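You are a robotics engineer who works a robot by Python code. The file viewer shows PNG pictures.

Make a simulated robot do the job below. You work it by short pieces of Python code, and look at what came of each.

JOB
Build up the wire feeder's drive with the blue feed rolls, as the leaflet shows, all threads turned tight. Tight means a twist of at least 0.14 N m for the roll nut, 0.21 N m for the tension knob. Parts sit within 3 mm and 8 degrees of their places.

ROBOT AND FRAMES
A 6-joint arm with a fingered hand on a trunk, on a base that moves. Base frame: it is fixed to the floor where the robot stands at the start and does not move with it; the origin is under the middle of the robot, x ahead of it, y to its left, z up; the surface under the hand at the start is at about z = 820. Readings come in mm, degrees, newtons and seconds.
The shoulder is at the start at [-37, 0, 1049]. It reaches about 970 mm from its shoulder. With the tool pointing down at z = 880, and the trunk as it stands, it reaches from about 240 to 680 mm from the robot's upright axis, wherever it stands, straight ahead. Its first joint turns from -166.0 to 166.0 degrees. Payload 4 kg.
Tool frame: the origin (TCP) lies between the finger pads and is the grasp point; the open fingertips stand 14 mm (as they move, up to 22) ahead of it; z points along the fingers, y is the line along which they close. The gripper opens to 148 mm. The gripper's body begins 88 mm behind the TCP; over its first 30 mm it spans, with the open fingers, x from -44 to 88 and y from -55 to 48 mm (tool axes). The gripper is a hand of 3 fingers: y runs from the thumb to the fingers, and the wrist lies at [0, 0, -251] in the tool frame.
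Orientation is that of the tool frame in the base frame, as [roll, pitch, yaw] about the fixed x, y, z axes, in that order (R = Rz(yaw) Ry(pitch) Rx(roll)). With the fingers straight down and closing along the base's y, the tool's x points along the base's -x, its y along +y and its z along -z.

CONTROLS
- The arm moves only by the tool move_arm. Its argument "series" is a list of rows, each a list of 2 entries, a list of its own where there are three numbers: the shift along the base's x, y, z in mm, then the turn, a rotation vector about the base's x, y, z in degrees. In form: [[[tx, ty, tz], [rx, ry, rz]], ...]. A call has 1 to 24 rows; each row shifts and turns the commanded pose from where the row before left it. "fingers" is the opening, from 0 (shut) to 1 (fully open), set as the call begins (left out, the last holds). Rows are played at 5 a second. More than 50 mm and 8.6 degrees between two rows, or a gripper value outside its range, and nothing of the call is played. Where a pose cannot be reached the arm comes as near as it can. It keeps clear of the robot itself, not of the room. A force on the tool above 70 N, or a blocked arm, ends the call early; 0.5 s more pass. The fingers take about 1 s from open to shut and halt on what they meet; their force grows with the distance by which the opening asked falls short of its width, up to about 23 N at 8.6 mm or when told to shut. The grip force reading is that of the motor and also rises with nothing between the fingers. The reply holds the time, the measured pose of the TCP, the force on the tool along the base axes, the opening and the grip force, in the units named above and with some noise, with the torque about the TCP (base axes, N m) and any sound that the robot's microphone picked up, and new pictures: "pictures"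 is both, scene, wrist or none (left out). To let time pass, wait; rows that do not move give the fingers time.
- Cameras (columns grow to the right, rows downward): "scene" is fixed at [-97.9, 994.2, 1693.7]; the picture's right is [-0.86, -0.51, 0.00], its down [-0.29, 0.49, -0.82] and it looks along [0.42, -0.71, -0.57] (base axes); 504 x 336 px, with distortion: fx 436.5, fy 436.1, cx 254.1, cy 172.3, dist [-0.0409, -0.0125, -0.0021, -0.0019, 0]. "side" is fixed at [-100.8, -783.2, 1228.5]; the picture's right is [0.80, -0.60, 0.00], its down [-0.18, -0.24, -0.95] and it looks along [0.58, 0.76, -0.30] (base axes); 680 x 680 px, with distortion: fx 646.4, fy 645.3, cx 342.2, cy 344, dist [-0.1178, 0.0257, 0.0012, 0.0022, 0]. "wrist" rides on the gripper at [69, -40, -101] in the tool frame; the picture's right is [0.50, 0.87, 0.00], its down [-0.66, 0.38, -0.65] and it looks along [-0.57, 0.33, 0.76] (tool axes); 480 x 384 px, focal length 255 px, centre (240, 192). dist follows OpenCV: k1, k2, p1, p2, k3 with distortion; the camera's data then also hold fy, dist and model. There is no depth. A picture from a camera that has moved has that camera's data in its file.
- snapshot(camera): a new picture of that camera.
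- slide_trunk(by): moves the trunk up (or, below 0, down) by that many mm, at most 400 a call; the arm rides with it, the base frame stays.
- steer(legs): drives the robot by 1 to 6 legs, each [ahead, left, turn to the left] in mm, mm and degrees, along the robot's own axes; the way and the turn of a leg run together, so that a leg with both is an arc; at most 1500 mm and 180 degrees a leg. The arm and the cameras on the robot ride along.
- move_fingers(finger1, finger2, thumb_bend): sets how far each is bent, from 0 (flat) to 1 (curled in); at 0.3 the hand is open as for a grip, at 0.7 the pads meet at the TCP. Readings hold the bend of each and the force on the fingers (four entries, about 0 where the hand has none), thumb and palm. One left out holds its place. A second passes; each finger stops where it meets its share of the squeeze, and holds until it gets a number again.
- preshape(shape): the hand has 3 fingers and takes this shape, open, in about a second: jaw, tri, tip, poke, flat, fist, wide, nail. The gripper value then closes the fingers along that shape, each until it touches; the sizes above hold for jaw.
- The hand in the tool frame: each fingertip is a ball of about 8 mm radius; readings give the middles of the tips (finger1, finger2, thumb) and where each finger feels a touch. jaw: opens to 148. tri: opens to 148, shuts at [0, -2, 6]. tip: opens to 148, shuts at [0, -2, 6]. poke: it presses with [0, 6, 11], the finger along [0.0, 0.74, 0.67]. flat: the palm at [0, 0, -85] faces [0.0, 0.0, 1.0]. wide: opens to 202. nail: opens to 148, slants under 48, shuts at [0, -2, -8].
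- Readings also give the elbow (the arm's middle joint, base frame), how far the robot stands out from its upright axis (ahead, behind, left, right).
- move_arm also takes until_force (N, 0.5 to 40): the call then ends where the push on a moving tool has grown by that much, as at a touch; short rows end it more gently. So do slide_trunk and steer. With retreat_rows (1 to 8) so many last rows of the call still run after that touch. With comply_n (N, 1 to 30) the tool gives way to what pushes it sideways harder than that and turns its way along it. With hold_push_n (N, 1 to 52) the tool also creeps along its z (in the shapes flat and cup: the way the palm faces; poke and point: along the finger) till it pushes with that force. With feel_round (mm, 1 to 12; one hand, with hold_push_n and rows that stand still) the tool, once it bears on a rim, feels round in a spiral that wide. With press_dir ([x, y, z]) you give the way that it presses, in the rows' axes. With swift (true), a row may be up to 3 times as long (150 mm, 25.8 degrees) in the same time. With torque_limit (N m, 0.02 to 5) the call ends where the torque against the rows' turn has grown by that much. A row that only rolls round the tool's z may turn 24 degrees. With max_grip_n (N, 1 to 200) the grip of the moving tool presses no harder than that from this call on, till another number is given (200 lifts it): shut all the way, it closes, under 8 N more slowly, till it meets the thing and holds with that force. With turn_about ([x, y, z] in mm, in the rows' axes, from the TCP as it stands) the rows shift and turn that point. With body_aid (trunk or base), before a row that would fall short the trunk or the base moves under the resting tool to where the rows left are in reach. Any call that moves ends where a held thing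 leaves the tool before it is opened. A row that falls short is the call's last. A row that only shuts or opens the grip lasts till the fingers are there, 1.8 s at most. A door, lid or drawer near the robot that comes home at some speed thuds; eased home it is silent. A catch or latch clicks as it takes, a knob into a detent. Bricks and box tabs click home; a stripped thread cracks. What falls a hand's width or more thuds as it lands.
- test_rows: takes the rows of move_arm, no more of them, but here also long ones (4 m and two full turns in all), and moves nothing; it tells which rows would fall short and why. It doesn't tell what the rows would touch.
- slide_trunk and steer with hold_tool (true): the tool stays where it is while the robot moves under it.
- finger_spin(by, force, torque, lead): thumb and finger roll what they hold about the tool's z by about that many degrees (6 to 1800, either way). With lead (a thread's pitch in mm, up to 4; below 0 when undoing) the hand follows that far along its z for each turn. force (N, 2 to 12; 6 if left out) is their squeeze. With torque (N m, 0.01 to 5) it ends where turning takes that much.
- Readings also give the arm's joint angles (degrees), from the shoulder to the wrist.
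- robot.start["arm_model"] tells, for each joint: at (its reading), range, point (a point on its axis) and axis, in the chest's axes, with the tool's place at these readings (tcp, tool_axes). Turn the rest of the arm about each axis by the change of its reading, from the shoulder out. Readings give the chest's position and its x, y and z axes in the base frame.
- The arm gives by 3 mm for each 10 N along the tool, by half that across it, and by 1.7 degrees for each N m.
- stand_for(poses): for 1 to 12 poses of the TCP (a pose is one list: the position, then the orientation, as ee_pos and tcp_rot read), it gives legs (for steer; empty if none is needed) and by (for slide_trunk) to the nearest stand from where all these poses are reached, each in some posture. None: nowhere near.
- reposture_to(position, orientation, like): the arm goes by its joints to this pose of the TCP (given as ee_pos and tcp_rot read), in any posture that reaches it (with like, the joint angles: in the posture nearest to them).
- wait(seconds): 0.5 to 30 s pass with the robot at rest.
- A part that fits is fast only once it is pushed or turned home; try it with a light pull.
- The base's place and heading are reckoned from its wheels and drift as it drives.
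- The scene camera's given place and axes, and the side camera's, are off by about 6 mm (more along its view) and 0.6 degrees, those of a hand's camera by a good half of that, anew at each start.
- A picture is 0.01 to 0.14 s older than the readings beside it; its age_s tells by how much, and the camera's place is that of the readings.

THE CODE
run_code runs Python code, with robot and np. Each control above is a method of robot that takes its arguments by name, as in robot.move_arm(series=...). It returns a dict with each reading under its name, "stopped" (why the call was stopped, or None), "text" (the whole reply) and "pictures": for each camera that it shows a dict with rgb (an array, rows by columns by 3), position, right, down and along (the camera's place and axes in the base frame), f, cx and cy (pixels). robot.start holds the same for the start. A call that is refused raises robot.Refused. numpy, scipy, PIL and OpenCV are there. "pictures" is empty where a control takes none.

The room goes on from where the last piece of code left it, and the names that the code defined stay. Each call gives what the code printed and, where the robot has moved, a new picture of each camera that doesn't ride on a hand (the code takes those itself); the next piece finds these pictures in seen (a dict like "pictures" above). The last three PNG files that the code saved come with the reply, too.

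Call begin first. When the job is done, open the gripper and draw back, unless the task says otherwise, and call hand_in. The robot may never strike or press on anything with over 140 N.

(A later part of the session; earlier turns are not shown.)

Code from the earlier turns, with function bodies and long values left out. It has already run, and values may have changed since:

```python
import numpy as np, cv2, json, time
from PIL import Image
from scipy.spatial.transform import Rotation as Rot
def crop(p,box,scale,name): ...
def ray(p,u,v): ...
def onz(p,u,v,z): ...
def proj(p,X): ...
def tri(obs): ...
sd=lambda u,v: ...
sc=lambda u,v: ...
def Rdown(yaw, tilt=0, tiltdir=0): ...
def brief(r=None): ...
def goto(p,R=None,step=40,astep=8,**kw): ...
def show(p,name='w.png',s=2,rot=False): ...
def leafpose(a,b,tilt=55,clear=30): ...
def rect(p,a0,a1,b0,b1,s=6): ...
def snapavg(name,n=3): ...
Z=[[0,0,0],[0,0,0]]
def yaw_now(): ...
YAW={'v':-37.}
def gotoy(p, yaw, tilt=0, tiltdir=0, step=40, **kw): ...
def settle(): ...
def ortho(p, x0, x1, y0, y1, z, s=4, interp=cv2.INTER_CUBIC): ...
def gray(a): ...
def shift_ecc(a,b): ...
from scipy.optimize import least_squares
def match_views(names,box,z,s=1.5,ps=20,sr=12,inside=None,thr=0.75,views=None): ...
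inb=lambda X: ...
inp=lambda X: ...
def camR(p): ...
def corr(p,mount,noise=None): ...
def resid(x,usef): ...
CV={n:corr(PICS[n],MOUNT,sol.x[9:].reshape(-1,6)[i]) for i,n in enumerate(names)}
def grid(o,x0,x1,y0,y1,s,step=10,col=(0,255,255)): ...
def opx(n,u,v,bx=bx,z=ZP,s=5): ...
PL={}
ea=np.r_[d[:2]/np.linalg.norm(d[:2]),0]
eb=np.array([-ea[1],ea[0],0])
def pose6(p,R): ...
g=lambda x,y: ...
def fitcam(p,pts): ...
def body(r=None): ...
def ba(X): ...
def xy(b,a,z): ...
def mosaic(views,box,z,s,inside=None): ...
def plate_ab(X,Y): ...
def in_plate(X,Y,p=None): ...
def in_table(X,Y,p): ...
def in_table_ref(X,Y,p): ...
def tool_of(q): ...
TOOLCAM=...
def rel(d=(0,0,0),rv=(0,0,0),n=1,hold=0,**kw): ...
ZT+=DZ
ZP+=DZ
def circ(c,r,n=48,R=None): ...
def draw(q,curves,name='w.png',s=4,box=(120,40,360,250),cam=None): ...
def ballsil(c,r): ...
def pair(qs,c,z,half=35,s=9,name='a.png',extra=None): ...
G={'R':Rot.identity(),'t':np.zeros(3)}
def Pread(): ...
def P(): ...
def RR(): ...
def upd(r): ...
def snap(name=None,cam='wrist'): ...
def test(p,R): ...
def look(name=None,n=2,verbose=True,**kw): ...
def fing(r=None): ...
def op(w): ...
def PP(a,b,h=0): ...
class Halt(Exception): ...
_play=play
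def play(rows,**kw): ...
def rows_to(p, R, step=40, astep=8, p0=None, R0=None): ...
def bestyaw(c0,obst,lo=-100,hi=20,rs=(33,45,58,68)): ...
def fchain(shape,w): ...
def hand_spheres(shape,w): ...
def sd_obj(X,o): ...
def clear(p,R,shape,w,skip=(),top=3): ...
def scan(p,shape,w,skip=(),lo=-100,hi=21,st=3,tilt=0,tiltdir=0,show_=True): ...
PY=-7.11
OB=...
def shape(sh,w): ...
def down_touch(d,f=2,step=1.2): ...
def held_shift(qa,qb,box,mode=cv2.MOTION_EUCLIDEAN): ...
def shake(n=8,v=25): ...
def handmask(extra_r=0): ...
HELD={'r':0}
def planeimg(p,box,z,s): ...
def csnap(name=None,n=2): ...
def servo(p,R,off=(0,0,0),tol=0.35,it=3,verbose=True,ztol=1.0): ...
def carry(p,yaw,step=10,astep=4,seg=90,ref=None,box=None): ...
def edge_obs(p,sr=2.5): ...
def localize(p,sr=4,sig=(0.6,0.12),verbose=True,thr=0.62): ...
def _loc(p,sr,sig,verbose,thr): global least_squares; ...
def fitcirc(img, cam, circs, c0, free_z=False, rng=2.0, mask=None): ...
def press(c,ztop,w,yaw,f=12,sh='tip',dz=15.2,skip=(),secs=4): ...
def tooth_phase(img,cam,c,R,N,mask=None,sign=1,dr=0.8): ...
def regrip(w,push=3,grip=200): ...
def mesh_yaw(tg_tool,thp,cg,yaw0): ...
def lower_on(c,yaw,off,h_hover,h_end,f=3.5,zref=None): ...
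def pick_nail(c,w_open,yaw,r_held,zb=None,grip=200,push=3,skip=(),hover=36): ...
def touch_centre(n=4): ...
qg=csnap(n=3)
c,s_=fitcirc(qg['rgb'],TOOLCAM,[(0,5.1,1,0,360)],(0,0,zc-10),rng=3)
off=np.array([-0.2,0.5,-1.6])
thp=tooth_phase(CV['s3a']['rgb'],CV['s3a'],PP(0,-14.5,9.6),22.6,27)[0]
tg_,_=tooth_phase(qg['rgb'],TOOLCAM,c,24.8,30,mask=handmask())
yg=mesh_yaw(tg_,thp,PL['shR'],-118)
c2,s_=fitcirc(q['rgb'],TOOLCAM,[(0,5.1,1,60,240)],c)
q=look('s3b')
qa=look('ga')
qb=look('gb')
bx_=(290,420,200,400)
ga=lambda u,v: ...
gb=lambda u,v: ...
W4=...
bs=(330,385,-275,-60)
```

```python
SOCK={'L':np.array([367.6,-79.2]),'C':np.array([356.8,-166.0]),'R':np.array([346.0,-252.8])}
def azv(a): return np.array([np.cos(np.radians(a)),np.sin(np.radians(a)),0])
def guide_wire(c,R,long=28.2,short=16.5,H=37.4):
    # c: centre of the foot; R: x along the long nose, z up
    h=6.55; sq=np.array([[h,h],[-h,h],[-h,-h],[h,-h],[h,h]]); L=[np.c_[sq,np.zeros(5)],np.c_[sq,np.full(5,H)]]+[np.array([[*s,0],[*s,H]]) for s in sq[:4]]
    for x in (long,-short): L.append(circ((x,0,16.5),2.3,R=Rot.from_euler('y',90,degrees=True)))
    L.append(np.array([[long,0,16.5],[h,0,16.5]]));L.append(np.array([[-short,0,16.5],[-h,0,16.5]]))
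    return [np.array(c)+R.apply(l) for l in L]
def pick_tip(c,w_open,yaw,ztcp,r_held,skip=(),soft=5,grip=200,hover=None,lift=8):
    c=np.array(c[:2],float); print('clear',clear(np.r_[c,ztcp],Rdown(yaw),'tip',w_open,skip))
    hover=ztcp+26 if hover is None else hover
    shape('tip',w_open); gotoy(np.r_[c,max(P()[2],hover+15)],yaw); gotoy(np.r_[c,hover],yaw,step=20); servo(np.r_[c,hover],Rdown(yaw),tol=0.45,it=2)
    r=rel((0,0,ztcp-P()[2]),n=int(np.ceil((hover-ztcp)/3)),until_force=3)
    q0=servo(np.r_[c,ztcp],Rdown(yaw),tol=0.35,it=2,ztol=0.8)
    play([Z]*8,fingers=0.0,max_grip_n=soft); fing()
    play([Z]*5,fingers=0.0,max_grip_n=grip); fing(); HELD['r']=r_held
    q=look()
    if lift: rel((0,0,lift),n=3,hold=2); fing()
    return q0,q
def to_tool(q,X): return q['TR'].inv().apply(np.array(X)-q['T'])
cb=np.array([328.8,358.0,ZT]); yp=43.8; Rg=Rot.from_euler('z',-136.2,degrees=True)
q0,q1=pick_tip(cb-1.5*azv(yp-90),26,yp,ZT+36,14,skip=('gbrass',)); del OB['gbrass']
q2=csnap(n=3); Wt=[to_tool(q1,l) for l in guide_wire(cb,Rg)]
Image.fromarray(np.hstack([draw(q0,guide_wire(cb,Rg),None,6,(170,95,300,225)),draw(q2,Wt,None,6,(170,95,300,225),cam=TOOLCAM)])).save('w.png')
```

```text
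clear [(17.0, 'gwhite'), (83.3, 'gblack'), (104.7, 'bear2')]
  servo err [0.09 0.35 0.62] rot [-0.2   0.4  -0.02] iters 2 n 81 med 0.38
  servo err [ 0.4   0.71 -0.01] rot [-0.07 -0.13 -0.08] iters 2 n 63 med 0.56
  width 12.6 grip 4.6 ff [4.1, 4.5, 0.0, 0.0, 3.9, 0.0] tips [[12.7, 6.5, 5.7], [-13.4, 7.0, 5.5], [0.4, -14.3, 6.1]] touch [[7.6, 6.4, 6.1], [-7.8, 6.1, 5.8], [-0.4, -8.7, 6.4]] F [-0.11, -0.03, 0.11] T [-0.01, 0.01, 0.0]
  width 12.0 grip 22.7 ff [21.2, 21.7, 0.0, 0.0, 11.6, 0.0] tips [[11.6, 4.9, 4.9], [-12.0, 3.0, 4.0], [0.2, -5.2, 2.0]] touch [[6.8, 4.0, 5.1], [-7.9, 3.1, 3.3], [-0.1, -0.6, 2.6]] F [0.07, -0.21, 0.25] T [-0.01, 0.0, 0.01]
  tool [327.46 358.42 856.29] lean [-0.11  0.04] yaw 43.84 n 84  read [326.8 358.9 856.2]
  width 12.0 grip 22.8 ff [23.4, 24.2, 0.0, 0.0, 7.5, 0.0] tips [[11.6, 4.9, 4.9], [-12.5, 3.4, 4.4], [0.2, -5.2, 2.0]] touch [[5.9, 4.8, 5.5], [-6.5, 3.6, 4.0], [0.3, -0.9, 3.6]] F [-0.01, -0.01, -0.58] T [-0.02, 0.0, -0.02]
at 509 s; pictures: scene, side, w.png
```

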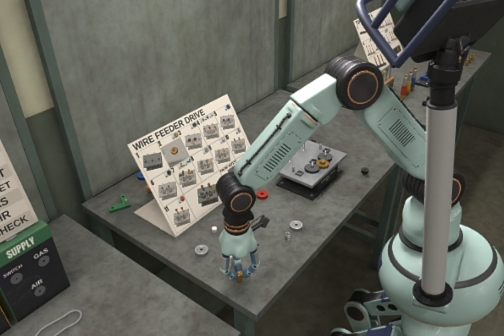

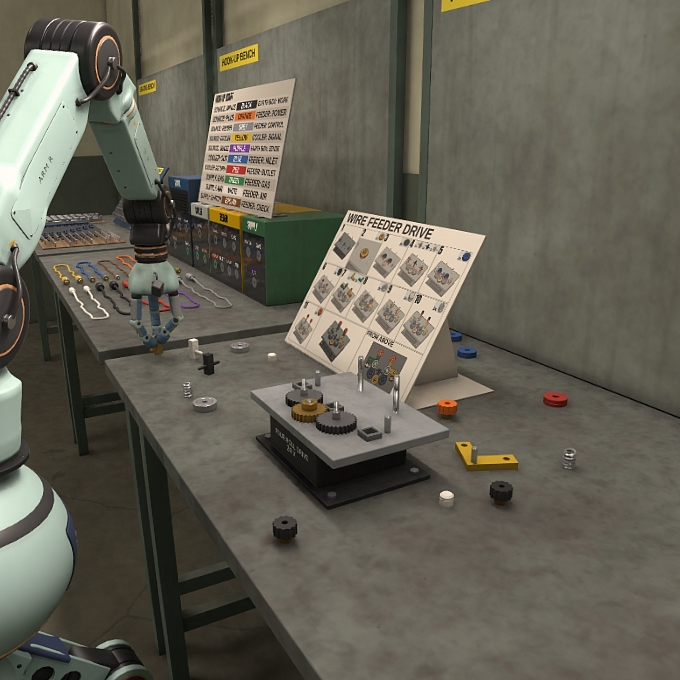

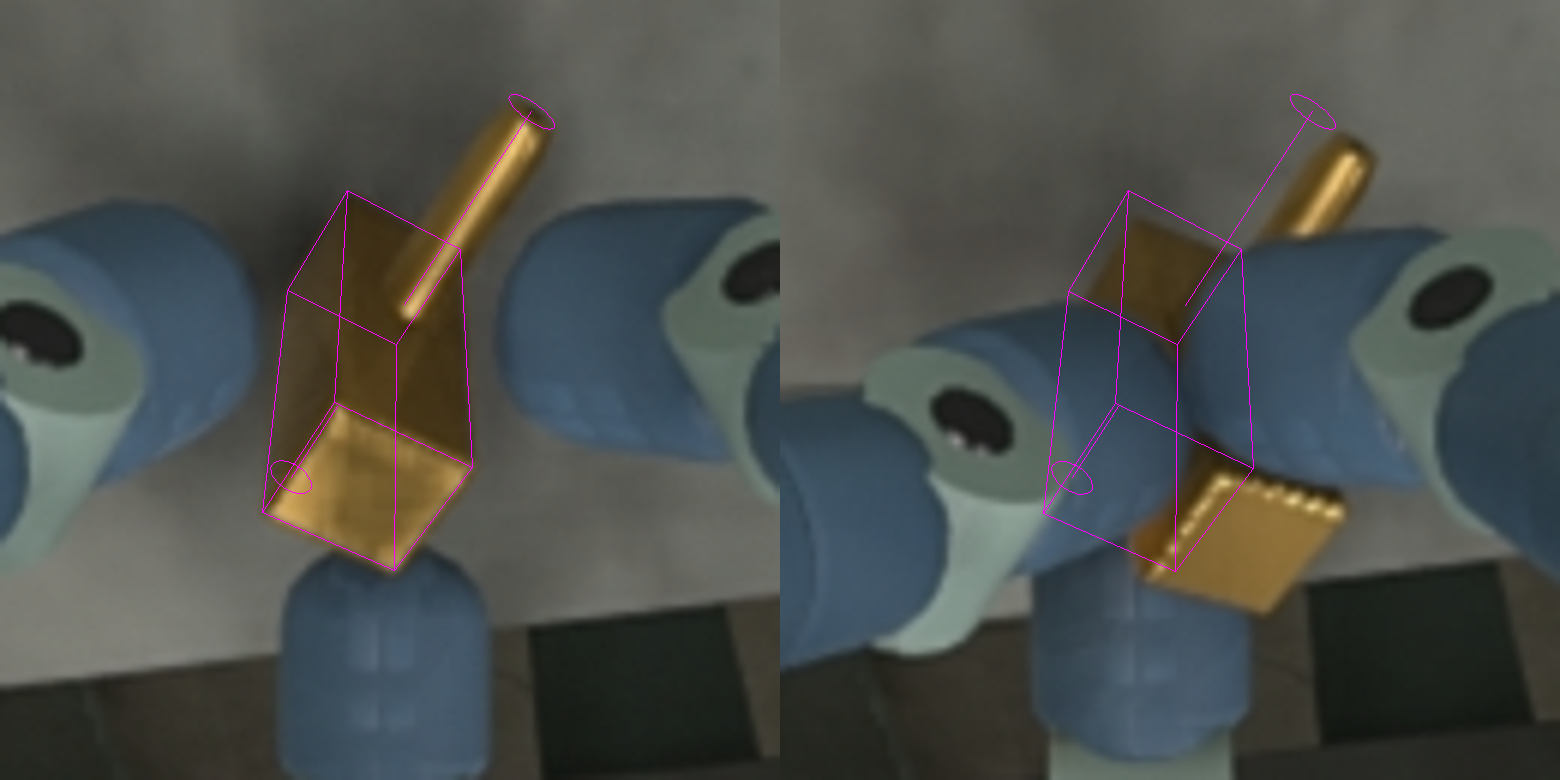

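```python
def fit_pose(cam,pts,c0,R0,box,s,sig=(8,20)):
    # pts: (point in part frame, (u,v) in drawn picture)
    def res(x):
        R=Rot.from_rotvec(np.radians(x[3:]))*R0
        return np.r_[np.concatenate([(proj(cam,c0+x[:3]+R.apply(p))[0]-(np.array(uv)/s+box[:2]))/0.4 for p,uv in pts]),x[:3]/sig[0],x[3:]/sig[1]]
    so=least_squares(res,np.zeros(6)); print('fit',so.x,'max px',np.abs(so.fun[:-6]).max()*0.4)
    return c0+so.x[:3],Rot.from_rotvec(np.radians(so.x[3:]))*R0
c0=to_tool(q1,cb); R0=q1['TR'].inv()*Rg; GB=(170,95,300,225); h=6.55
for p in [(h,h),(-h,h),(-h,-h),(h,-h)]: print(p,(proj(TOOLCAM,c0+R0.apply([*p,37.4]))[0]-GB[:2])*6+[780,0])
```

```text
(6.55, 6.55) [1115.2   403.26]
(-6.55, 6.55) [1043.07  513.41]
(-6.55, -6.55) [1175.8   571.45]
(6.55, -6.55) [1253.11  468.37]
at 509 s; pictures: none, as the robot has not moved
```

```python
pts=[((h,h,37.4),(1221-780,476)),((h,-h,37.4),(1347-780,512)),((-h,-h,37.4),(1272-780,614)),((-h,h,37.4),(1143-780,577)),((h,h,0),(1133-780,220)),((28.2,0,16.5),(1357-780,148))]
cg,Rgt=fit_pose(TOOLCAM,pts,c0,R0,GB,6)
print(cg,Rgt.apply([0,0,1]),np.degrees(np.arccos(-Rgt.apply([0,0,1])[2])))
draw(q2,guide_wire(cg,Rgt),'w.png',6,GB,cam=TOOLCAM)
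Rneed=Rg*Rgt.inv(); print('tool z then',Rneed.apply([0,0,1]),'tcp',cb-Rneed.apply(cg),clear(cb-Rneed.apply(cg),Rneed,'tip',26))
```

```text
fit [-0.52  0.93 -2.74 13.55 -0.99 -0.53] max px 0.7829597206508367
[-1.23 -0.36 33.08] [ 0.02  0.24 -0.97] 13.688993827397644
tool z then [-0.18  0.16 -0.97] tcp [333.48 352.17 852.72] [(7.0, 'gwhite'), (62.0, 'gblack'), (90.0, 'bear2')]
at 509 s; pictures: w.png
```

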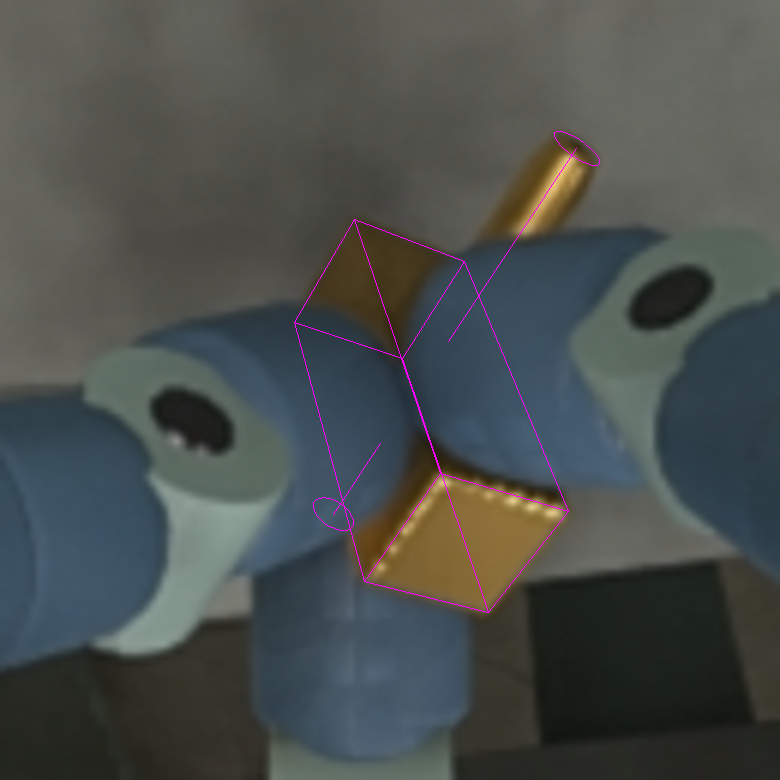

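```python
GBX=(215,110,275,200)
shake(4,10); q3=csnap(n=3); held_shift(q2,q3,(232,165,268,200))
def carry_part(c_to,az_from,az_to,cg,Rgt,step=10,astep=4,seg=90):
    # moves the held part (foot cg, axes Rgt in the tool) upright to c_to with heading az_to
    c0=P()+RR().apply(cg); c_to=np.array(c_to,float)
    n=int(max(1,np.ceil(np.linalg.norm(c_to-c0)/seg),np.ceil(abs(az_to-az_from)/45)))
    for i in range(1,n+1):
        R=Rot.from_euler('z',az_from+(az_to-az_from)*i/n,degrees=True)*Rgt.inv()
        r=play(rows_to(c0+(c_to-c0)*i/n-R.apply(cg),R,step,astep))
        print('   at',P().round(),'w',r['gripper_width'],'ff',r['finger forces'][0],r['finger forces'][1],r['finger forces'][4],'j7',r['joint angles'][6])
    YAW['v']+=az_to-az_from
rel((0,0,35),n=5)
carry_part(np.r_[cb[:2],ZT+55],-136.2,-136.2,cg,Rgt)
q3=csnap(n=3); held_shift(q2,q3,(232,165,268,200))
Rf=Rot.from_euler('z',82.9,degrees=True)*Rgt.inv(); print(clear(np.r_[SOCK['R'],ZP]-Rf.apply(cg),Rf,'tip',[14,14,0],skip=('sock',)))
carry_part((340,200,ZP+45),-136.2,-200,cg,Rgt)
carry_part(np.r_[SOCK['R'],ZP+45],-200,-277.1,cg,Rgt)
q3=look(n=3); draw(q3,guide_wire(cg,Rgt),'w.png',6,GB,cam=TOOLCAM)
```

```text
[[22.9 22.5 23.6 22.5]
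 [11.4 11.1 11.8 11.1]
 [24.6 25.2 25.9 26. ]
 [25.4 25.7 26.2 26.2]
 [ 5.5  4.9  3.6  3.8]]
  held shift px [-0.52 -0.26] rot 0.3 cc 0.966
   at [333. 352. 908.] w 11.2 ff 26.2 26.0 3.0 j7 -100.2
  held shift px [-1.09  0.3 ] rot 2.8 cc 0.65
[(14.1, 'gearR'), (14.9, 'pivR'), (16.3, 'plate')]
   at [336. 272. 938.] w 10.6 ff 26.1 25.9 3.1 j7 -78.5
   at [336. 193. 967.] w 10.6 ff 26.1 26.2 3.0 j7 -55.2
   at [335. 119. 967.] w 10.5 ff 26.0 26.2 2.9 j7 -54.6
   at [337.  44. 968.] w 10.5 ff 26.1 26.1 2.8 j7 -56.3
   at [336. -30. 968.] w 10.5 ff 26.0 26.2 2.7 j7 -56.8
   at [ 337. -104.  967.] w 10.5 ff 26.0 26.1 2.5 j7 -57.4
   at [ 337. -177.  968.] w 10.5 ff 26.0 26.1 2.6 j7 -54.1
   at [ 338. -252.  969.] w 10.5 ff 26.0 26.1 2.5 j7 -50.3
  tool [ 339.24 -251.39  969.36] lean [13.77 -0.18] yaw -97.44 n 251  read [ 338.1 -252.   969.4]
at 535 s; pictures: scene, side, w.png
```

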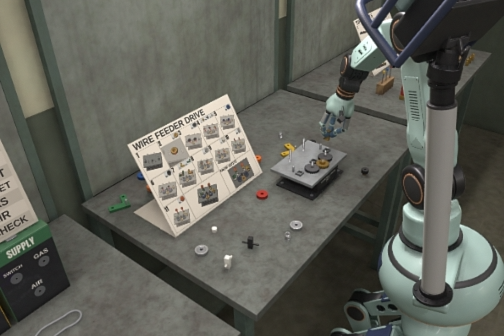

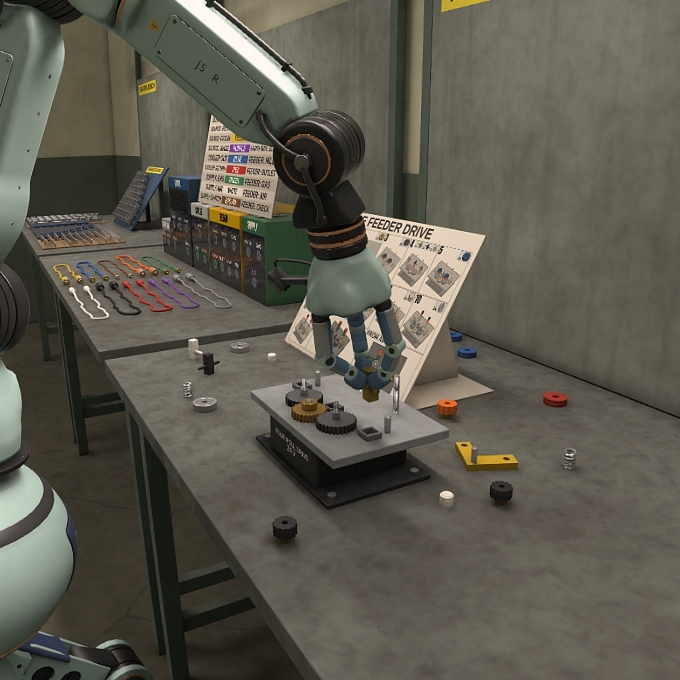

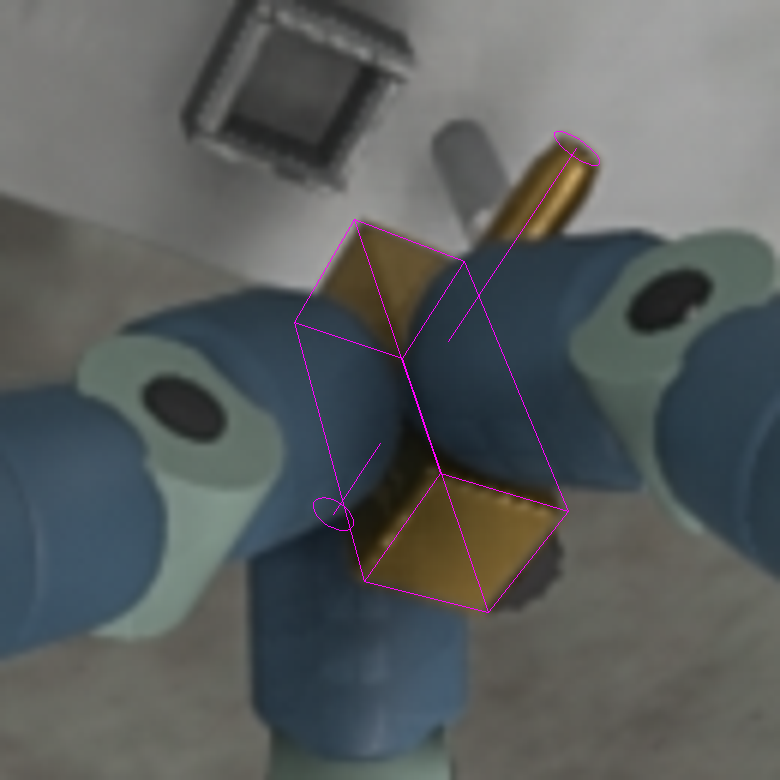

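```python
def sock_wire(c):
    out=[]
    for hh,z in ((10.2,7),(7.3,7)):
        out.append((np.array([np.r_[c,ZP+z]+ea*i*hh+eb*j*hh for i,j in[(1,1),(-1,1),(-1,-1),(1,-1),(1,1)]]),(0,255,0)))
    return out
def insert_guide(c,az,cg,Rgt,h0=10):
    R=Rot.from_euler('z',az,degrees=True)*Rgt.inv(); tg=np.r_[c,ZP+h0]
    goto(tg-R.apply(cg),R,step=8); q=servo(tg,R,off=cg,tol=0.3)
    i1=draw(q,guide_wire(q['T']+q['TR'].apply(cg),q['TR']*Rgt)+sock_wire(c),None,6,GB)
    down_touch(h0+1,3); settle(); fing(); q=look(); f=q['T']+q['TR'].apply(cg); print('foot',f-np.r_[c,ZP])
    i2=draw(q,guide_wire(f,q['TR']*Rgt)+sock_wire(c),None,6,GB)
    Image.fromarray(np.hstack([i1,i2])).save('w.png'); return q
q=insert_guide(SOCK['R'],82.9,cg,Rgt)
```

```text
servo err [-0.16 -0.57  0.63] rot [ 0.22 -0.01  0.05] iters 3 n 218 med 0.14
STOPPED stopped in row 4: the force on the tool changed by as much as was asked; the commanded pose now lies on the row's line, as far along as the tool got
  width 10.4 grip 23.0 ff [26.2, 26.2, 0.0, 0.0, 2.7, 0.0] tips [[10.8, 5.1, 4.9], [-12.5, 3.4, 4.4], [0.2, -7.3, 4.2]] touch [[6.9, 4.8, 4.5], [-7.1, 3.8, 3.8], [0.7, -1.3, 5.3]] F [0.17, -0.3, 0.3] T [0.06, -0.01, 0.01]
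  tool [ 338.94 -250.62  931.04] lean [13.53 -0.96] yaw -97.73 n 205  read [ 336.9 -251.7  929.8]
foot [0.24 0.46 8.13]
at 540 s; pictures: scene, side, w.png
```

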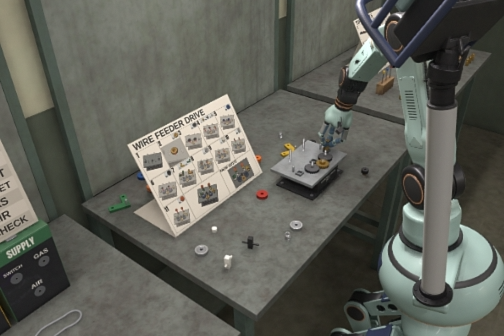

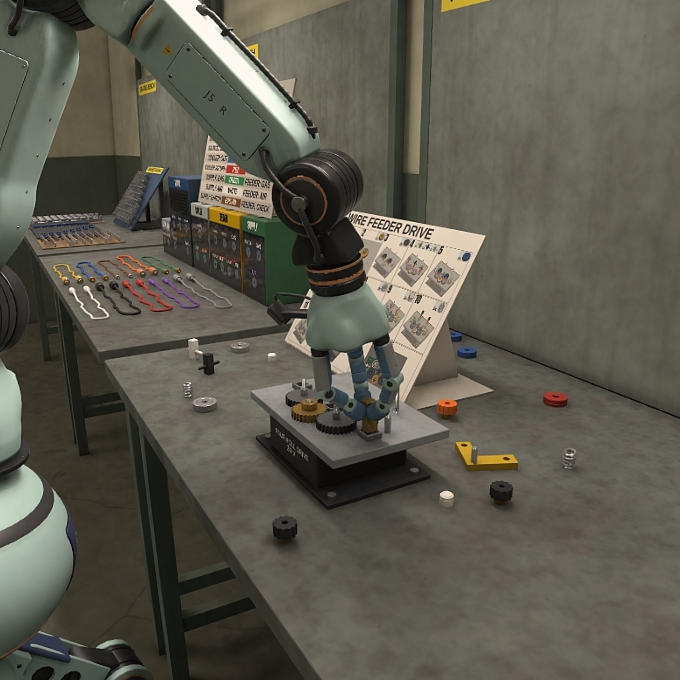

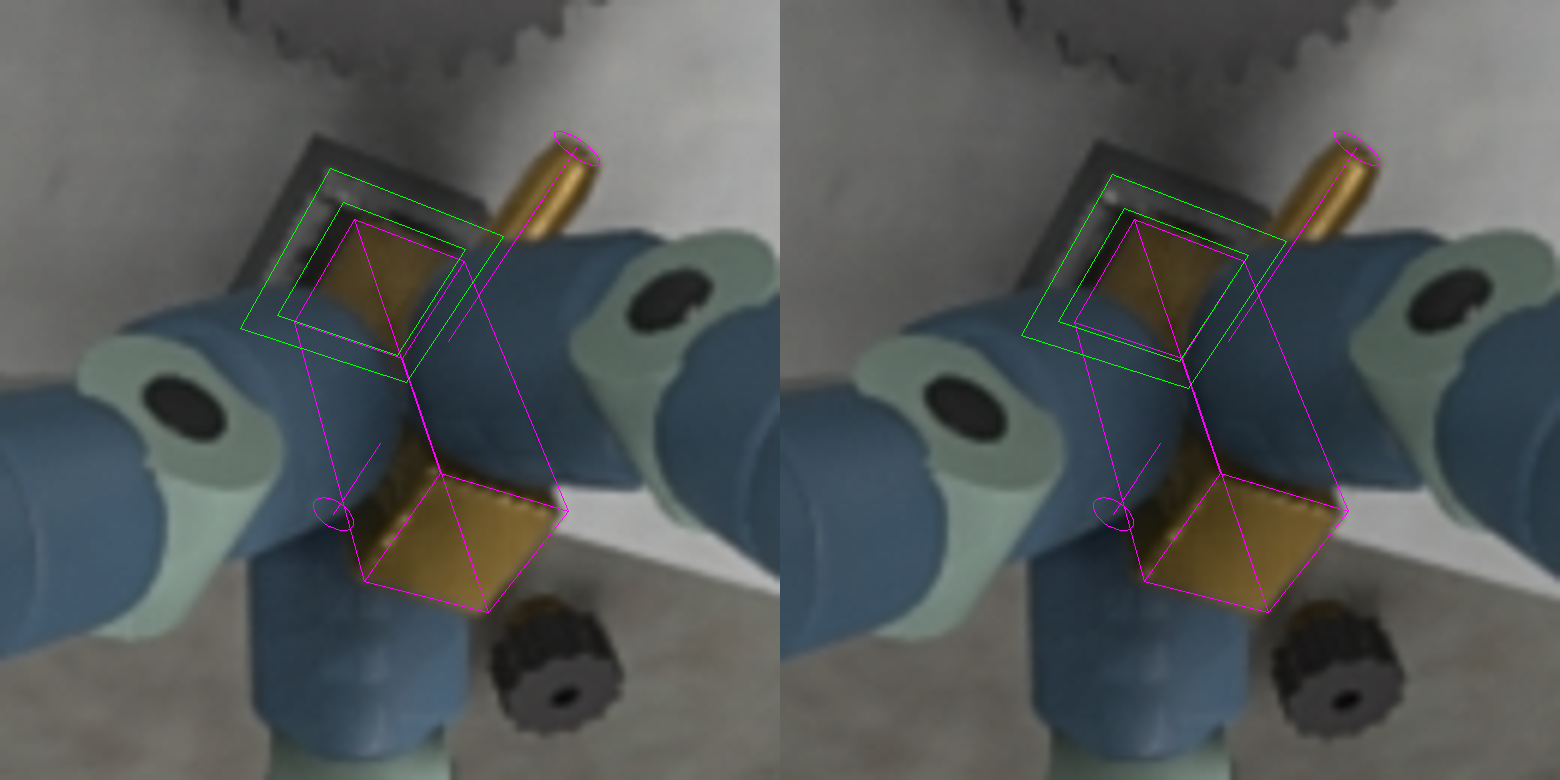

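```python
def meanF(s=1.5):
    r=upd(robot.wait(seconds=s)); return G['R'].apply(r['mean force'])
rel((0,0,3),n=2); F0=meanF(); print('free',F0)
r=rel((0,0,-10),n=20,until_force=4); print(meanF()-F0); q=look(); f=q['T']+q['TR'].apply(cg); print('foot',f-np.r_[SOCK['R'],ZP]); fing()
draw(q,guide_wire(f,q['TR']*Rgt)+sock_wire(SOCK['R']),'w.png',6,GB); crop(snap(cam='side'),(330,380,420,460),10,'a.png')
```

```text
free [-0.06 -0.17 -0.75]
STOPPED stopped in row 11: the force on the tool changed by as much as was asked; the commanded pose now lies on the row's line, as far along as the tool got
[0.32 0.12 1.04]
  tool [ 338.87 -250.65  930.95] lean [13.54 -0.96] yaw -97.73 n 203  read [ 337.  -249.9  929.5]
foot [0.17 0.42 8.04]
  width 10.4 grip 22.7 ff [26.8, 26.7, 0.1, 0.0, 2.6, 0.1] tips [[10.7, 5.3, 4.4], [-12.5, 3.4, 4.4], [0.2, -7.3, 4.2]] touch [[7.0, 4.9, 4.6], [-6.7, 3.3, 3.7], [0.4, -1.5, 4.9]] F [0.26, -0.05, 0.29] T [0.05, -0.01, 0.01]
at 546 s; pictures: scene, side, w.png, a.png
```

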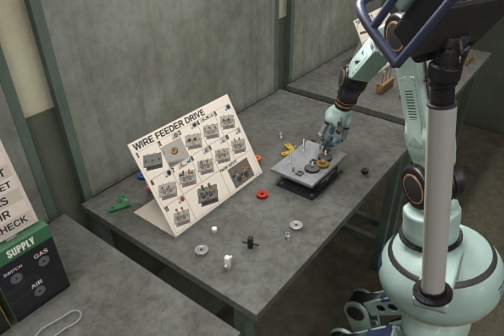

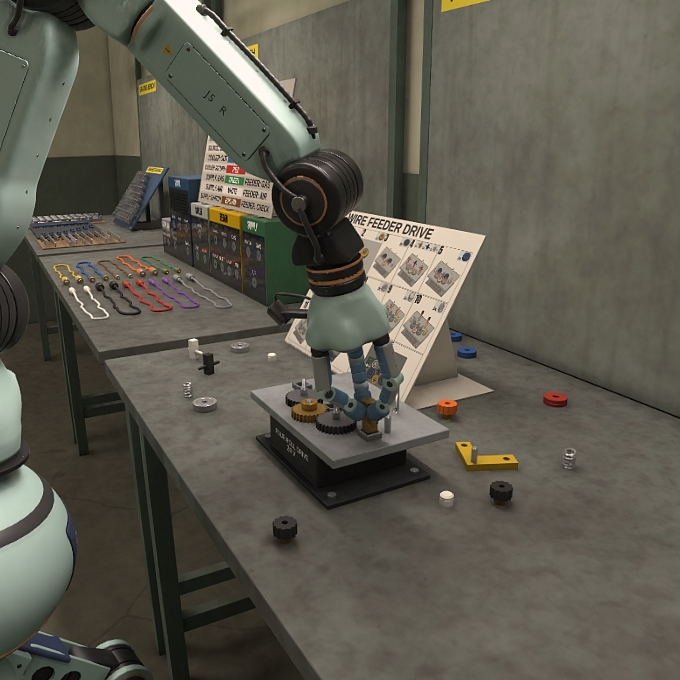

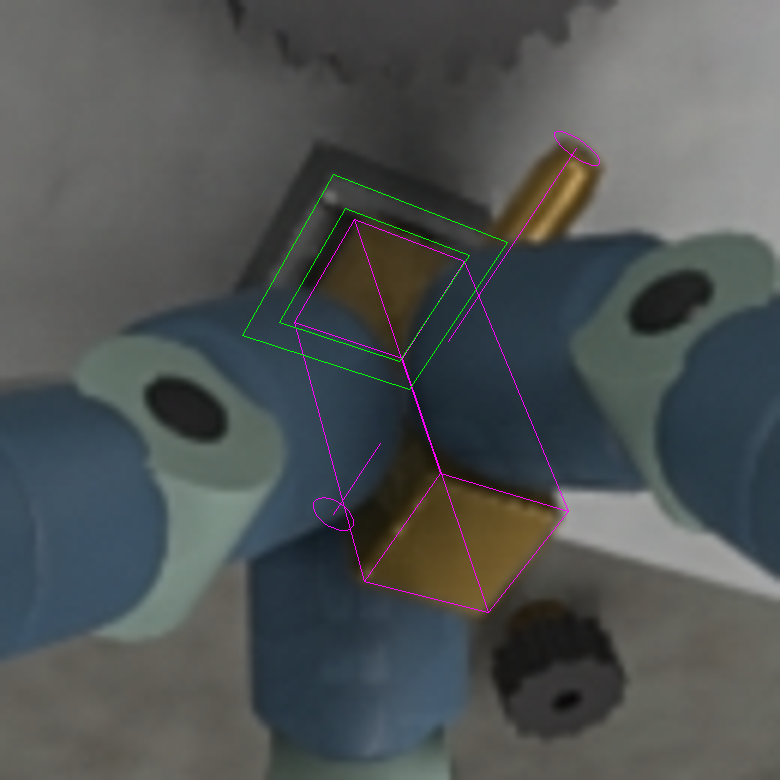

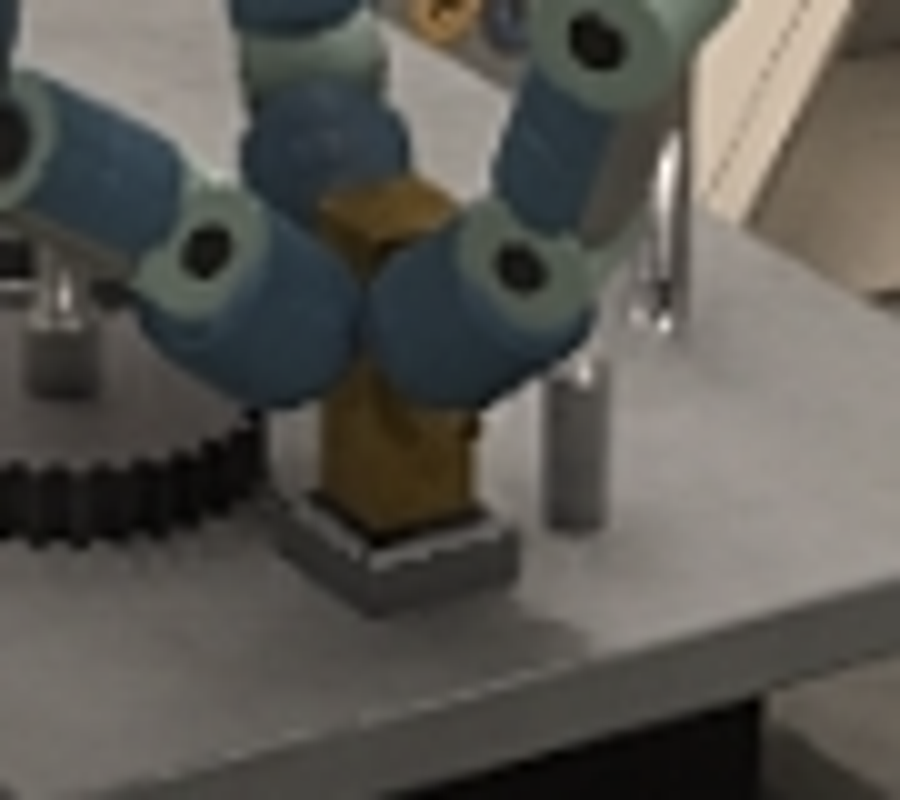

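```python
def probe(c,R,off,cands,h0,hin,f=3,depth=None):
    for da,db in cands:
        tg=np.r_[c[:2],ZP+h0]+ea*da+eb*db
        rel((0,0,max(0,ZP+h0-(P()+RR().apply(off))[2])),n=1); servo(tg,R,off=off,tol=0.3,verbose=False)
        r=_play([[[0,0,-0.7],[0,0,0]]]*int((depth or h0+1)/0.7),until_force=f); F=meanF(0.8); q=look(verbose=False); e=q['T']+q['TR'].apply(off)-np.r_[c[:2],ZP]
        print('try',(da,db),'at a,b,h',np.array([e@ea,e@eb,e[2]]),'F a,b,z',np.array([F@ea,F@eb,F[2]]))
        if e[2]<hin: return q
    return None
R=Rot.from_euler('z',82.9,degrees=True)*Rgt.inv()
q=probe(SOCK['R'],R,cg,[(0,-0.7),(0.6,-0.8),(-0.7,-0.8),(0,-1.5)],10,6)
q=look(); f=q['T']+q['TR'].apply(cg); fing()
draw(q,guide_wire(f,q['TR']*Rgt)+sock_wire(SOCK['R']),'w.png',6,GB); crop(snap(cam='side'),(330,380,420,460),10,'a.png')
```

```text
try (0, -0.7) at a,b,h [ 0.16 -1.25  0.41] F a,b,z [ 1.45  0.85 -0.37]
  tool [ 337.43 -251.05  923.3 ] lean [13.56 -1.03] yaw -97.72 n 388  read [ 337.1 -250.   923.1]
  width 10.5 grip 23.0 ff [26.2, 27.2, 0.0, 0.1, 2.3, 0.1] tips [[10.7, 5.3, 4.4], [-12.5, 3.4, 4.4], [0.2, -7.3, 4.2]] touch [[7.2, 4.3, 4.0], [-7.6, 4.3, 5.6], [0.3, -1.5, 4.9]] F [0.66, -1.54, -0.37] T [-0.05, 0.03, 0.04]
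at 551 s; pictures: scene, side, w.png, a.png
```

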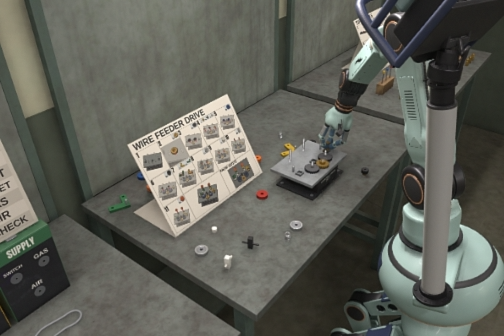

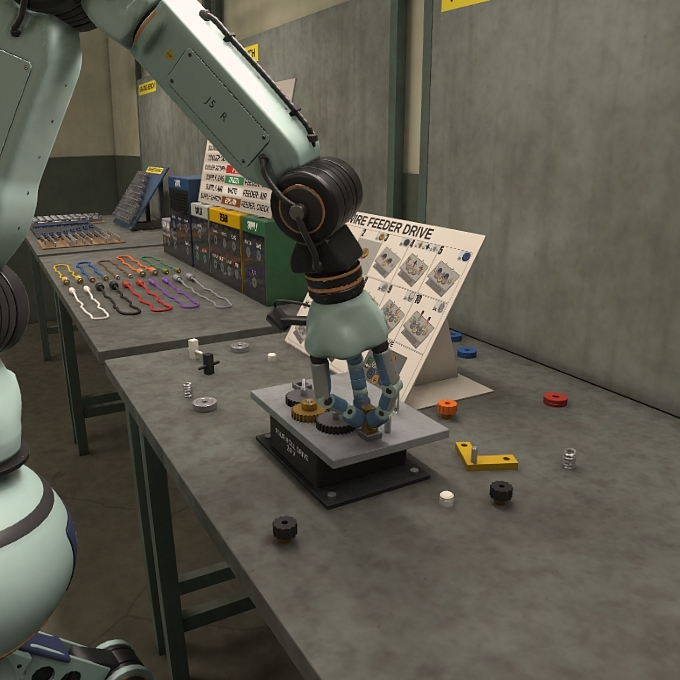

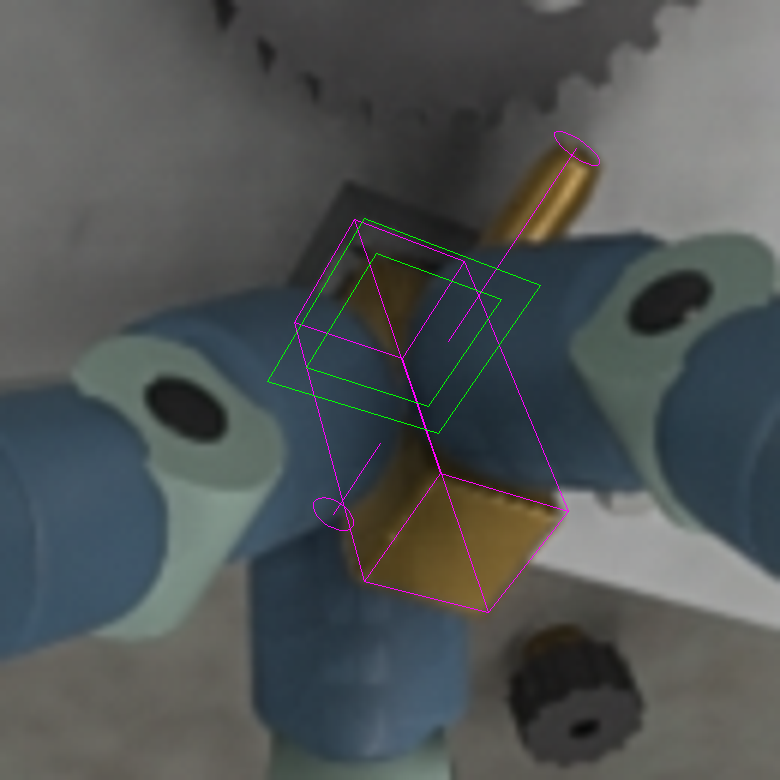

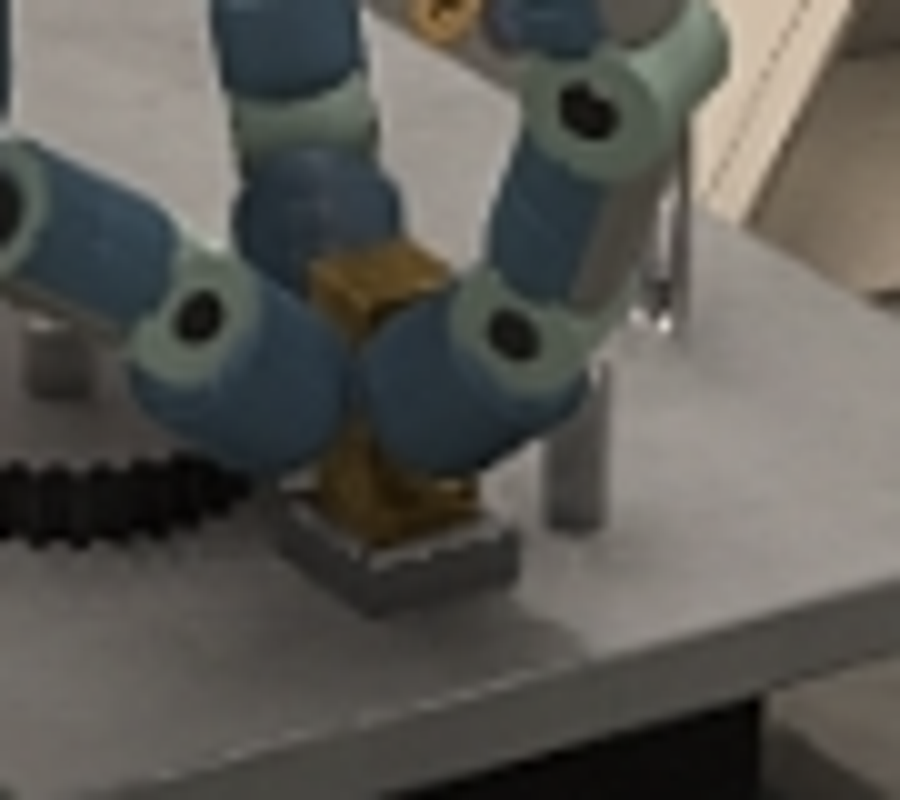

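```python
r=rel((0,0,-3),n=6,until_force=6); print(meanF()); q=look(); print('foot',q['T']+q['TR'].apply(cg)-np.r_[SOCK['R'],ZP])
play([Z]*4,max_grip_n=5,fingers=0.0); fing()
play([Z]*5,fingers=op(26)); fing(); HELD['r']=0
rel((0,0,35),n=5); gotoy(np.r_[SOCK['R'],975],-97.1,fingers=op(70)); settle(); q=look('s4a')
Rb=Rot.from_euler('z',82.9,degrees=True)
draw(q,guide_wire(np.r_[SOCK['R'],ZP],Rb)+sock_wire(SOCK['R']),'w.png',7,(170,60,300,180)); crop(snap(cam='side'),(310,370,420,460),9,'a.png')
```

```text
STOPPED stopped in row 6: the force on the tool changed by as much as was asked; the commanded pose now lies on the row's line, as far along as the tool got
[ 0.42 -0.02  1.89]
  tool [ 337.76 -251.3   922.87] lean [13.57 -1.  ] yaw -97.72 n 383  read [ 337.5 -250.2  922.7]
foot [-0.92 -0.25 -0.03]
  width 13.5 grip 5.5 ff [6.4, 6.4, 0.0, 0.0, 0.1, 0.0] tips [[11.7, 4.4, 5.1], [-12.5, 4.1, 4.8], [0.3, -8.9, 3.3]] touch [[6.7, 2.9, 4.4], [-7.2, 4.1, 4.8], None] F [0.74, -0.07, 2.45] T [-0.01, 0.02, -0.01]
  width 26.6 grip 0.1 ff [0.0, 0.1, 0.0, 0.0, 0.1, 0.0] tips [[18.2, 9.4, 5.4], [-17.7, 10.4, 6.8], [0.3, -20.7, 6.0]] touch None F [0.02, 0.14, 0.54] T [0.02, -0.01, 0.03]
  tool [ 346.96 -253.44  975.22] lean [-0.21  0.02] yaw -97.32 n 361  read [ 345.4 -252.1  975.8]
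at 560 s; pictures: scene, side, w.png, a.png
```

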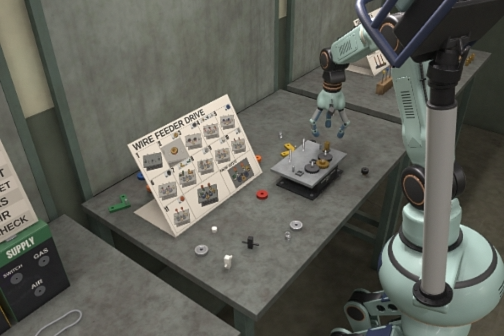

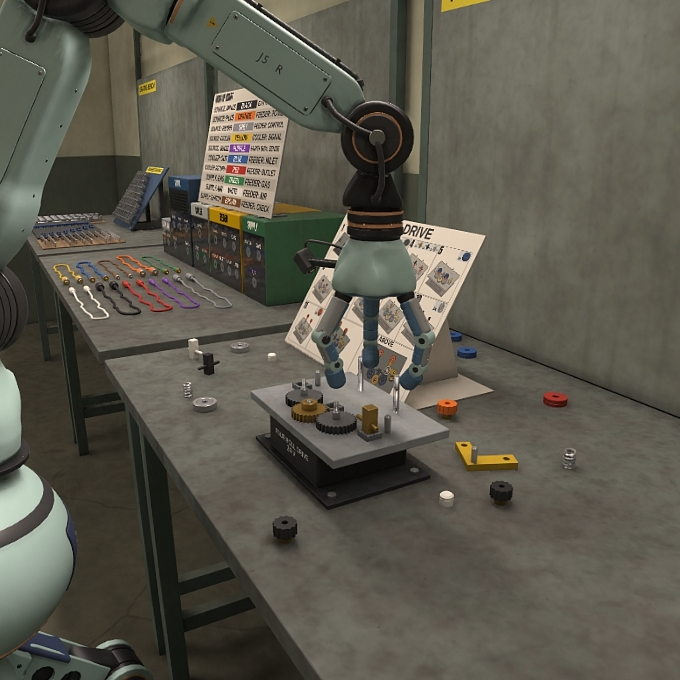

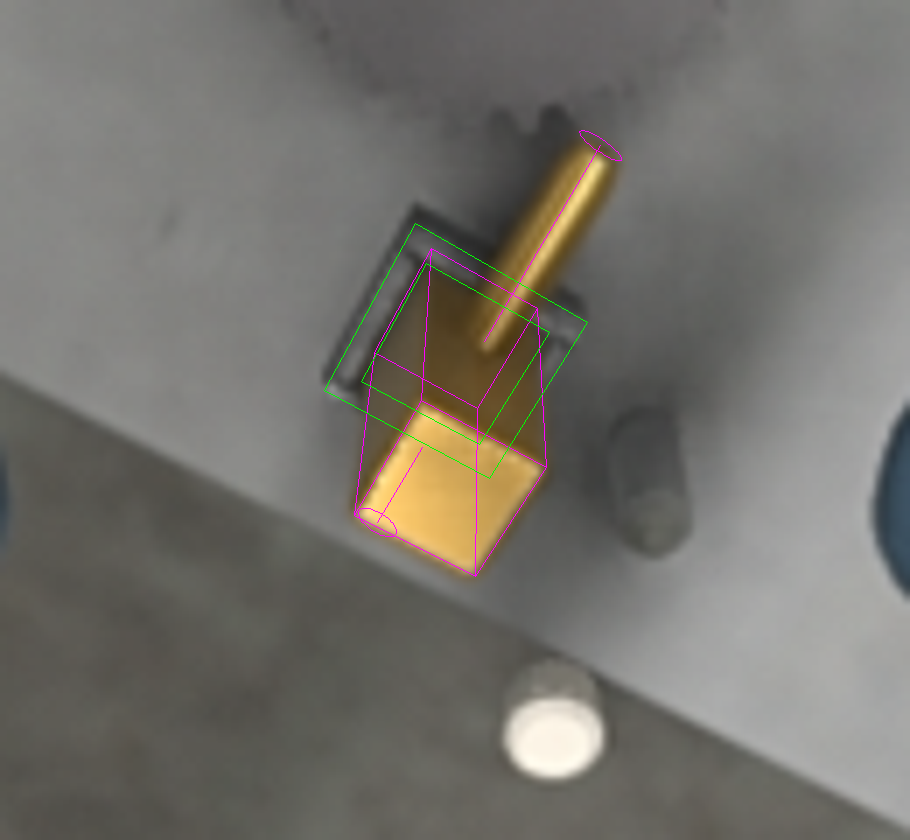

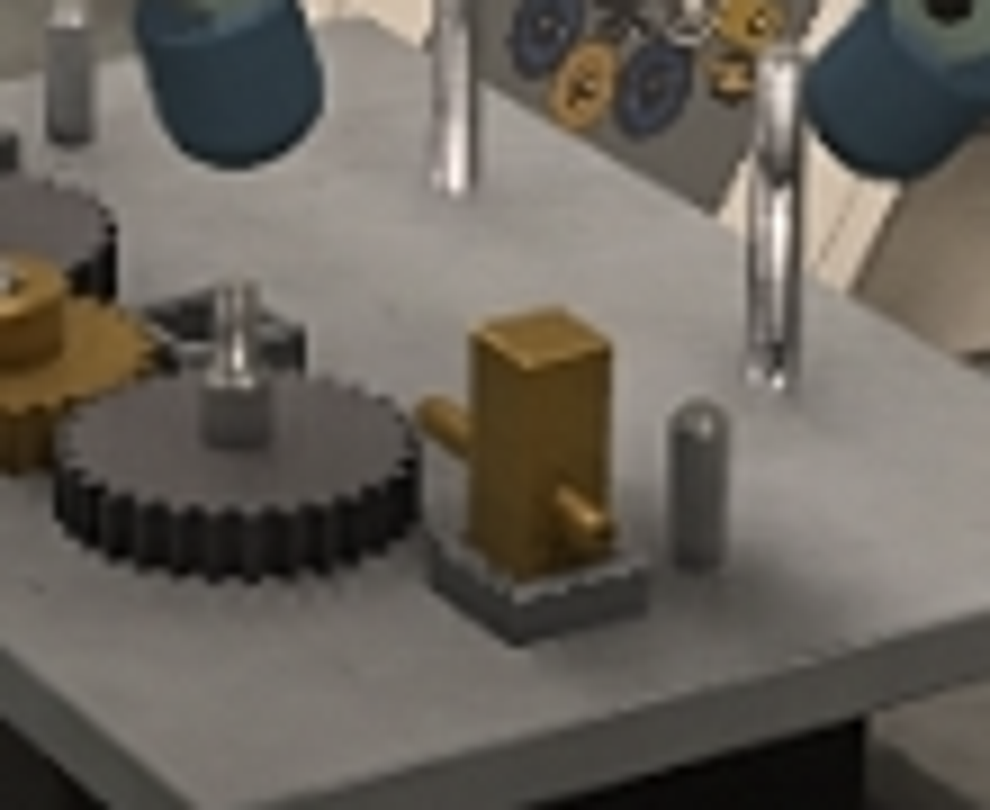

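```python
def addguide(k,c,az,long=28.2,short=16.5):
    OB['guide'+k]=('b',np.array(c),(6.6,6.6),PY,ZP,ZP+37.4)
    OB['tube'+k]=('b',np.array(c)+azv(az)[:2]*(long-short)/2,((long+short)/2,2.6),az,ZP+14,ZP+19.2)
addguide('R',SOCK['R'],82.9)
gotoy(np.r_[P()[:2],990],-97); gotoy((371,230,990),-105.5)
cb=np.array([371.3,230.2,ZT]); yp=-105.5; Rg=Rot.from_euler('z',14.5,degrees=True)
q0,q1=pick_tip(cb-1.3*azv(yp+30),26,yp,ZT+36,14,skip=('gblack',),soft=4,grip=6); del OB['gblack']
q2=csnap(n=3); cg=to_tool(q1,cb); Rgt=q1['TR'].inv()*Rg; print(cg)
br_=lambda q,k=1.6:dict(q,rgb=np.clip(q['rgb']*k,0,255).astype('u1'))
Image.fromarray(np.hstack([draw(br_(q0),guide_wire(cb,Rg,25,25),None,6,GB),draw(br_(q2),guide_wire(cg,Rgt,25,25),None,6,GB,cam=TOOLCAM)])).save('w.png')
```

```text
clear [(32.2, 'gwhite'), (79.2, 'spring1'), (79.8, 'bear2')]
  servo err [0.02 0.67 0.29] rot [-0.04  0.11  0.13] iters 2 n 329 med 0.15
  servo err [ 0.15 -0.6   0.24] rot [0.01 0.14 0.12] iters 2 n 224 med 0.15
  width 15.1 grip 3.9 ff [3.2, 3.1, 0.1, 0.1, 2.8, 0.1] tips [[13.4, 8.2, 6.9], [-11.6, 7.3, 6.3], [0.0, -14.9, 5.0]] touch [[8.9, 3.3, 5.5], [-5.6, 4.2, 6.6], [2.9, -9.7, 5.2]] F [0.06, -0.03, 0.14] T [0.03, 0.02, -0.01]
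  width 14.3 grip 6.1 ff [5.1, 4.4, 0.0, 0.1, 4.6, 0.0] tips [[13.0, 6.9, 6.2], [-11.5, 5.9, 4.9], [0.0, -15.7, 6.3]] touch [[10.5, 3.0, 6.2], [-6.4, 4.4, 6.0], [2.2, -9.2, 6.7]] F [0.27, -0.07, -0.03] T [0.06, -0.02, 0.02]
  tool [370.71 231.86 856.59] lean [0.17 0.02] yaw -105.63 n 214  read [370.1 232.  855.7]
  width 14.0 grip 5.7 ff [5.2, 4.1, 0.1, 0.0, 5.1, 0.0] tips [[13.0, 6.9, 6.2], [-10.9, 6.1, 6.3], [-0.1, -13.5, 6.4]] touch [[10.1, 2.4, 6.0], [-5.7, 3.7, 6.6], [2.9, -8.7, 5.7]] F [0.29, 0.5, 0.48] T [0.05, 0.03, -0.01]
[-1.49  0.91 36.13]
at 578 s; pictures: scene, side, w.png
```

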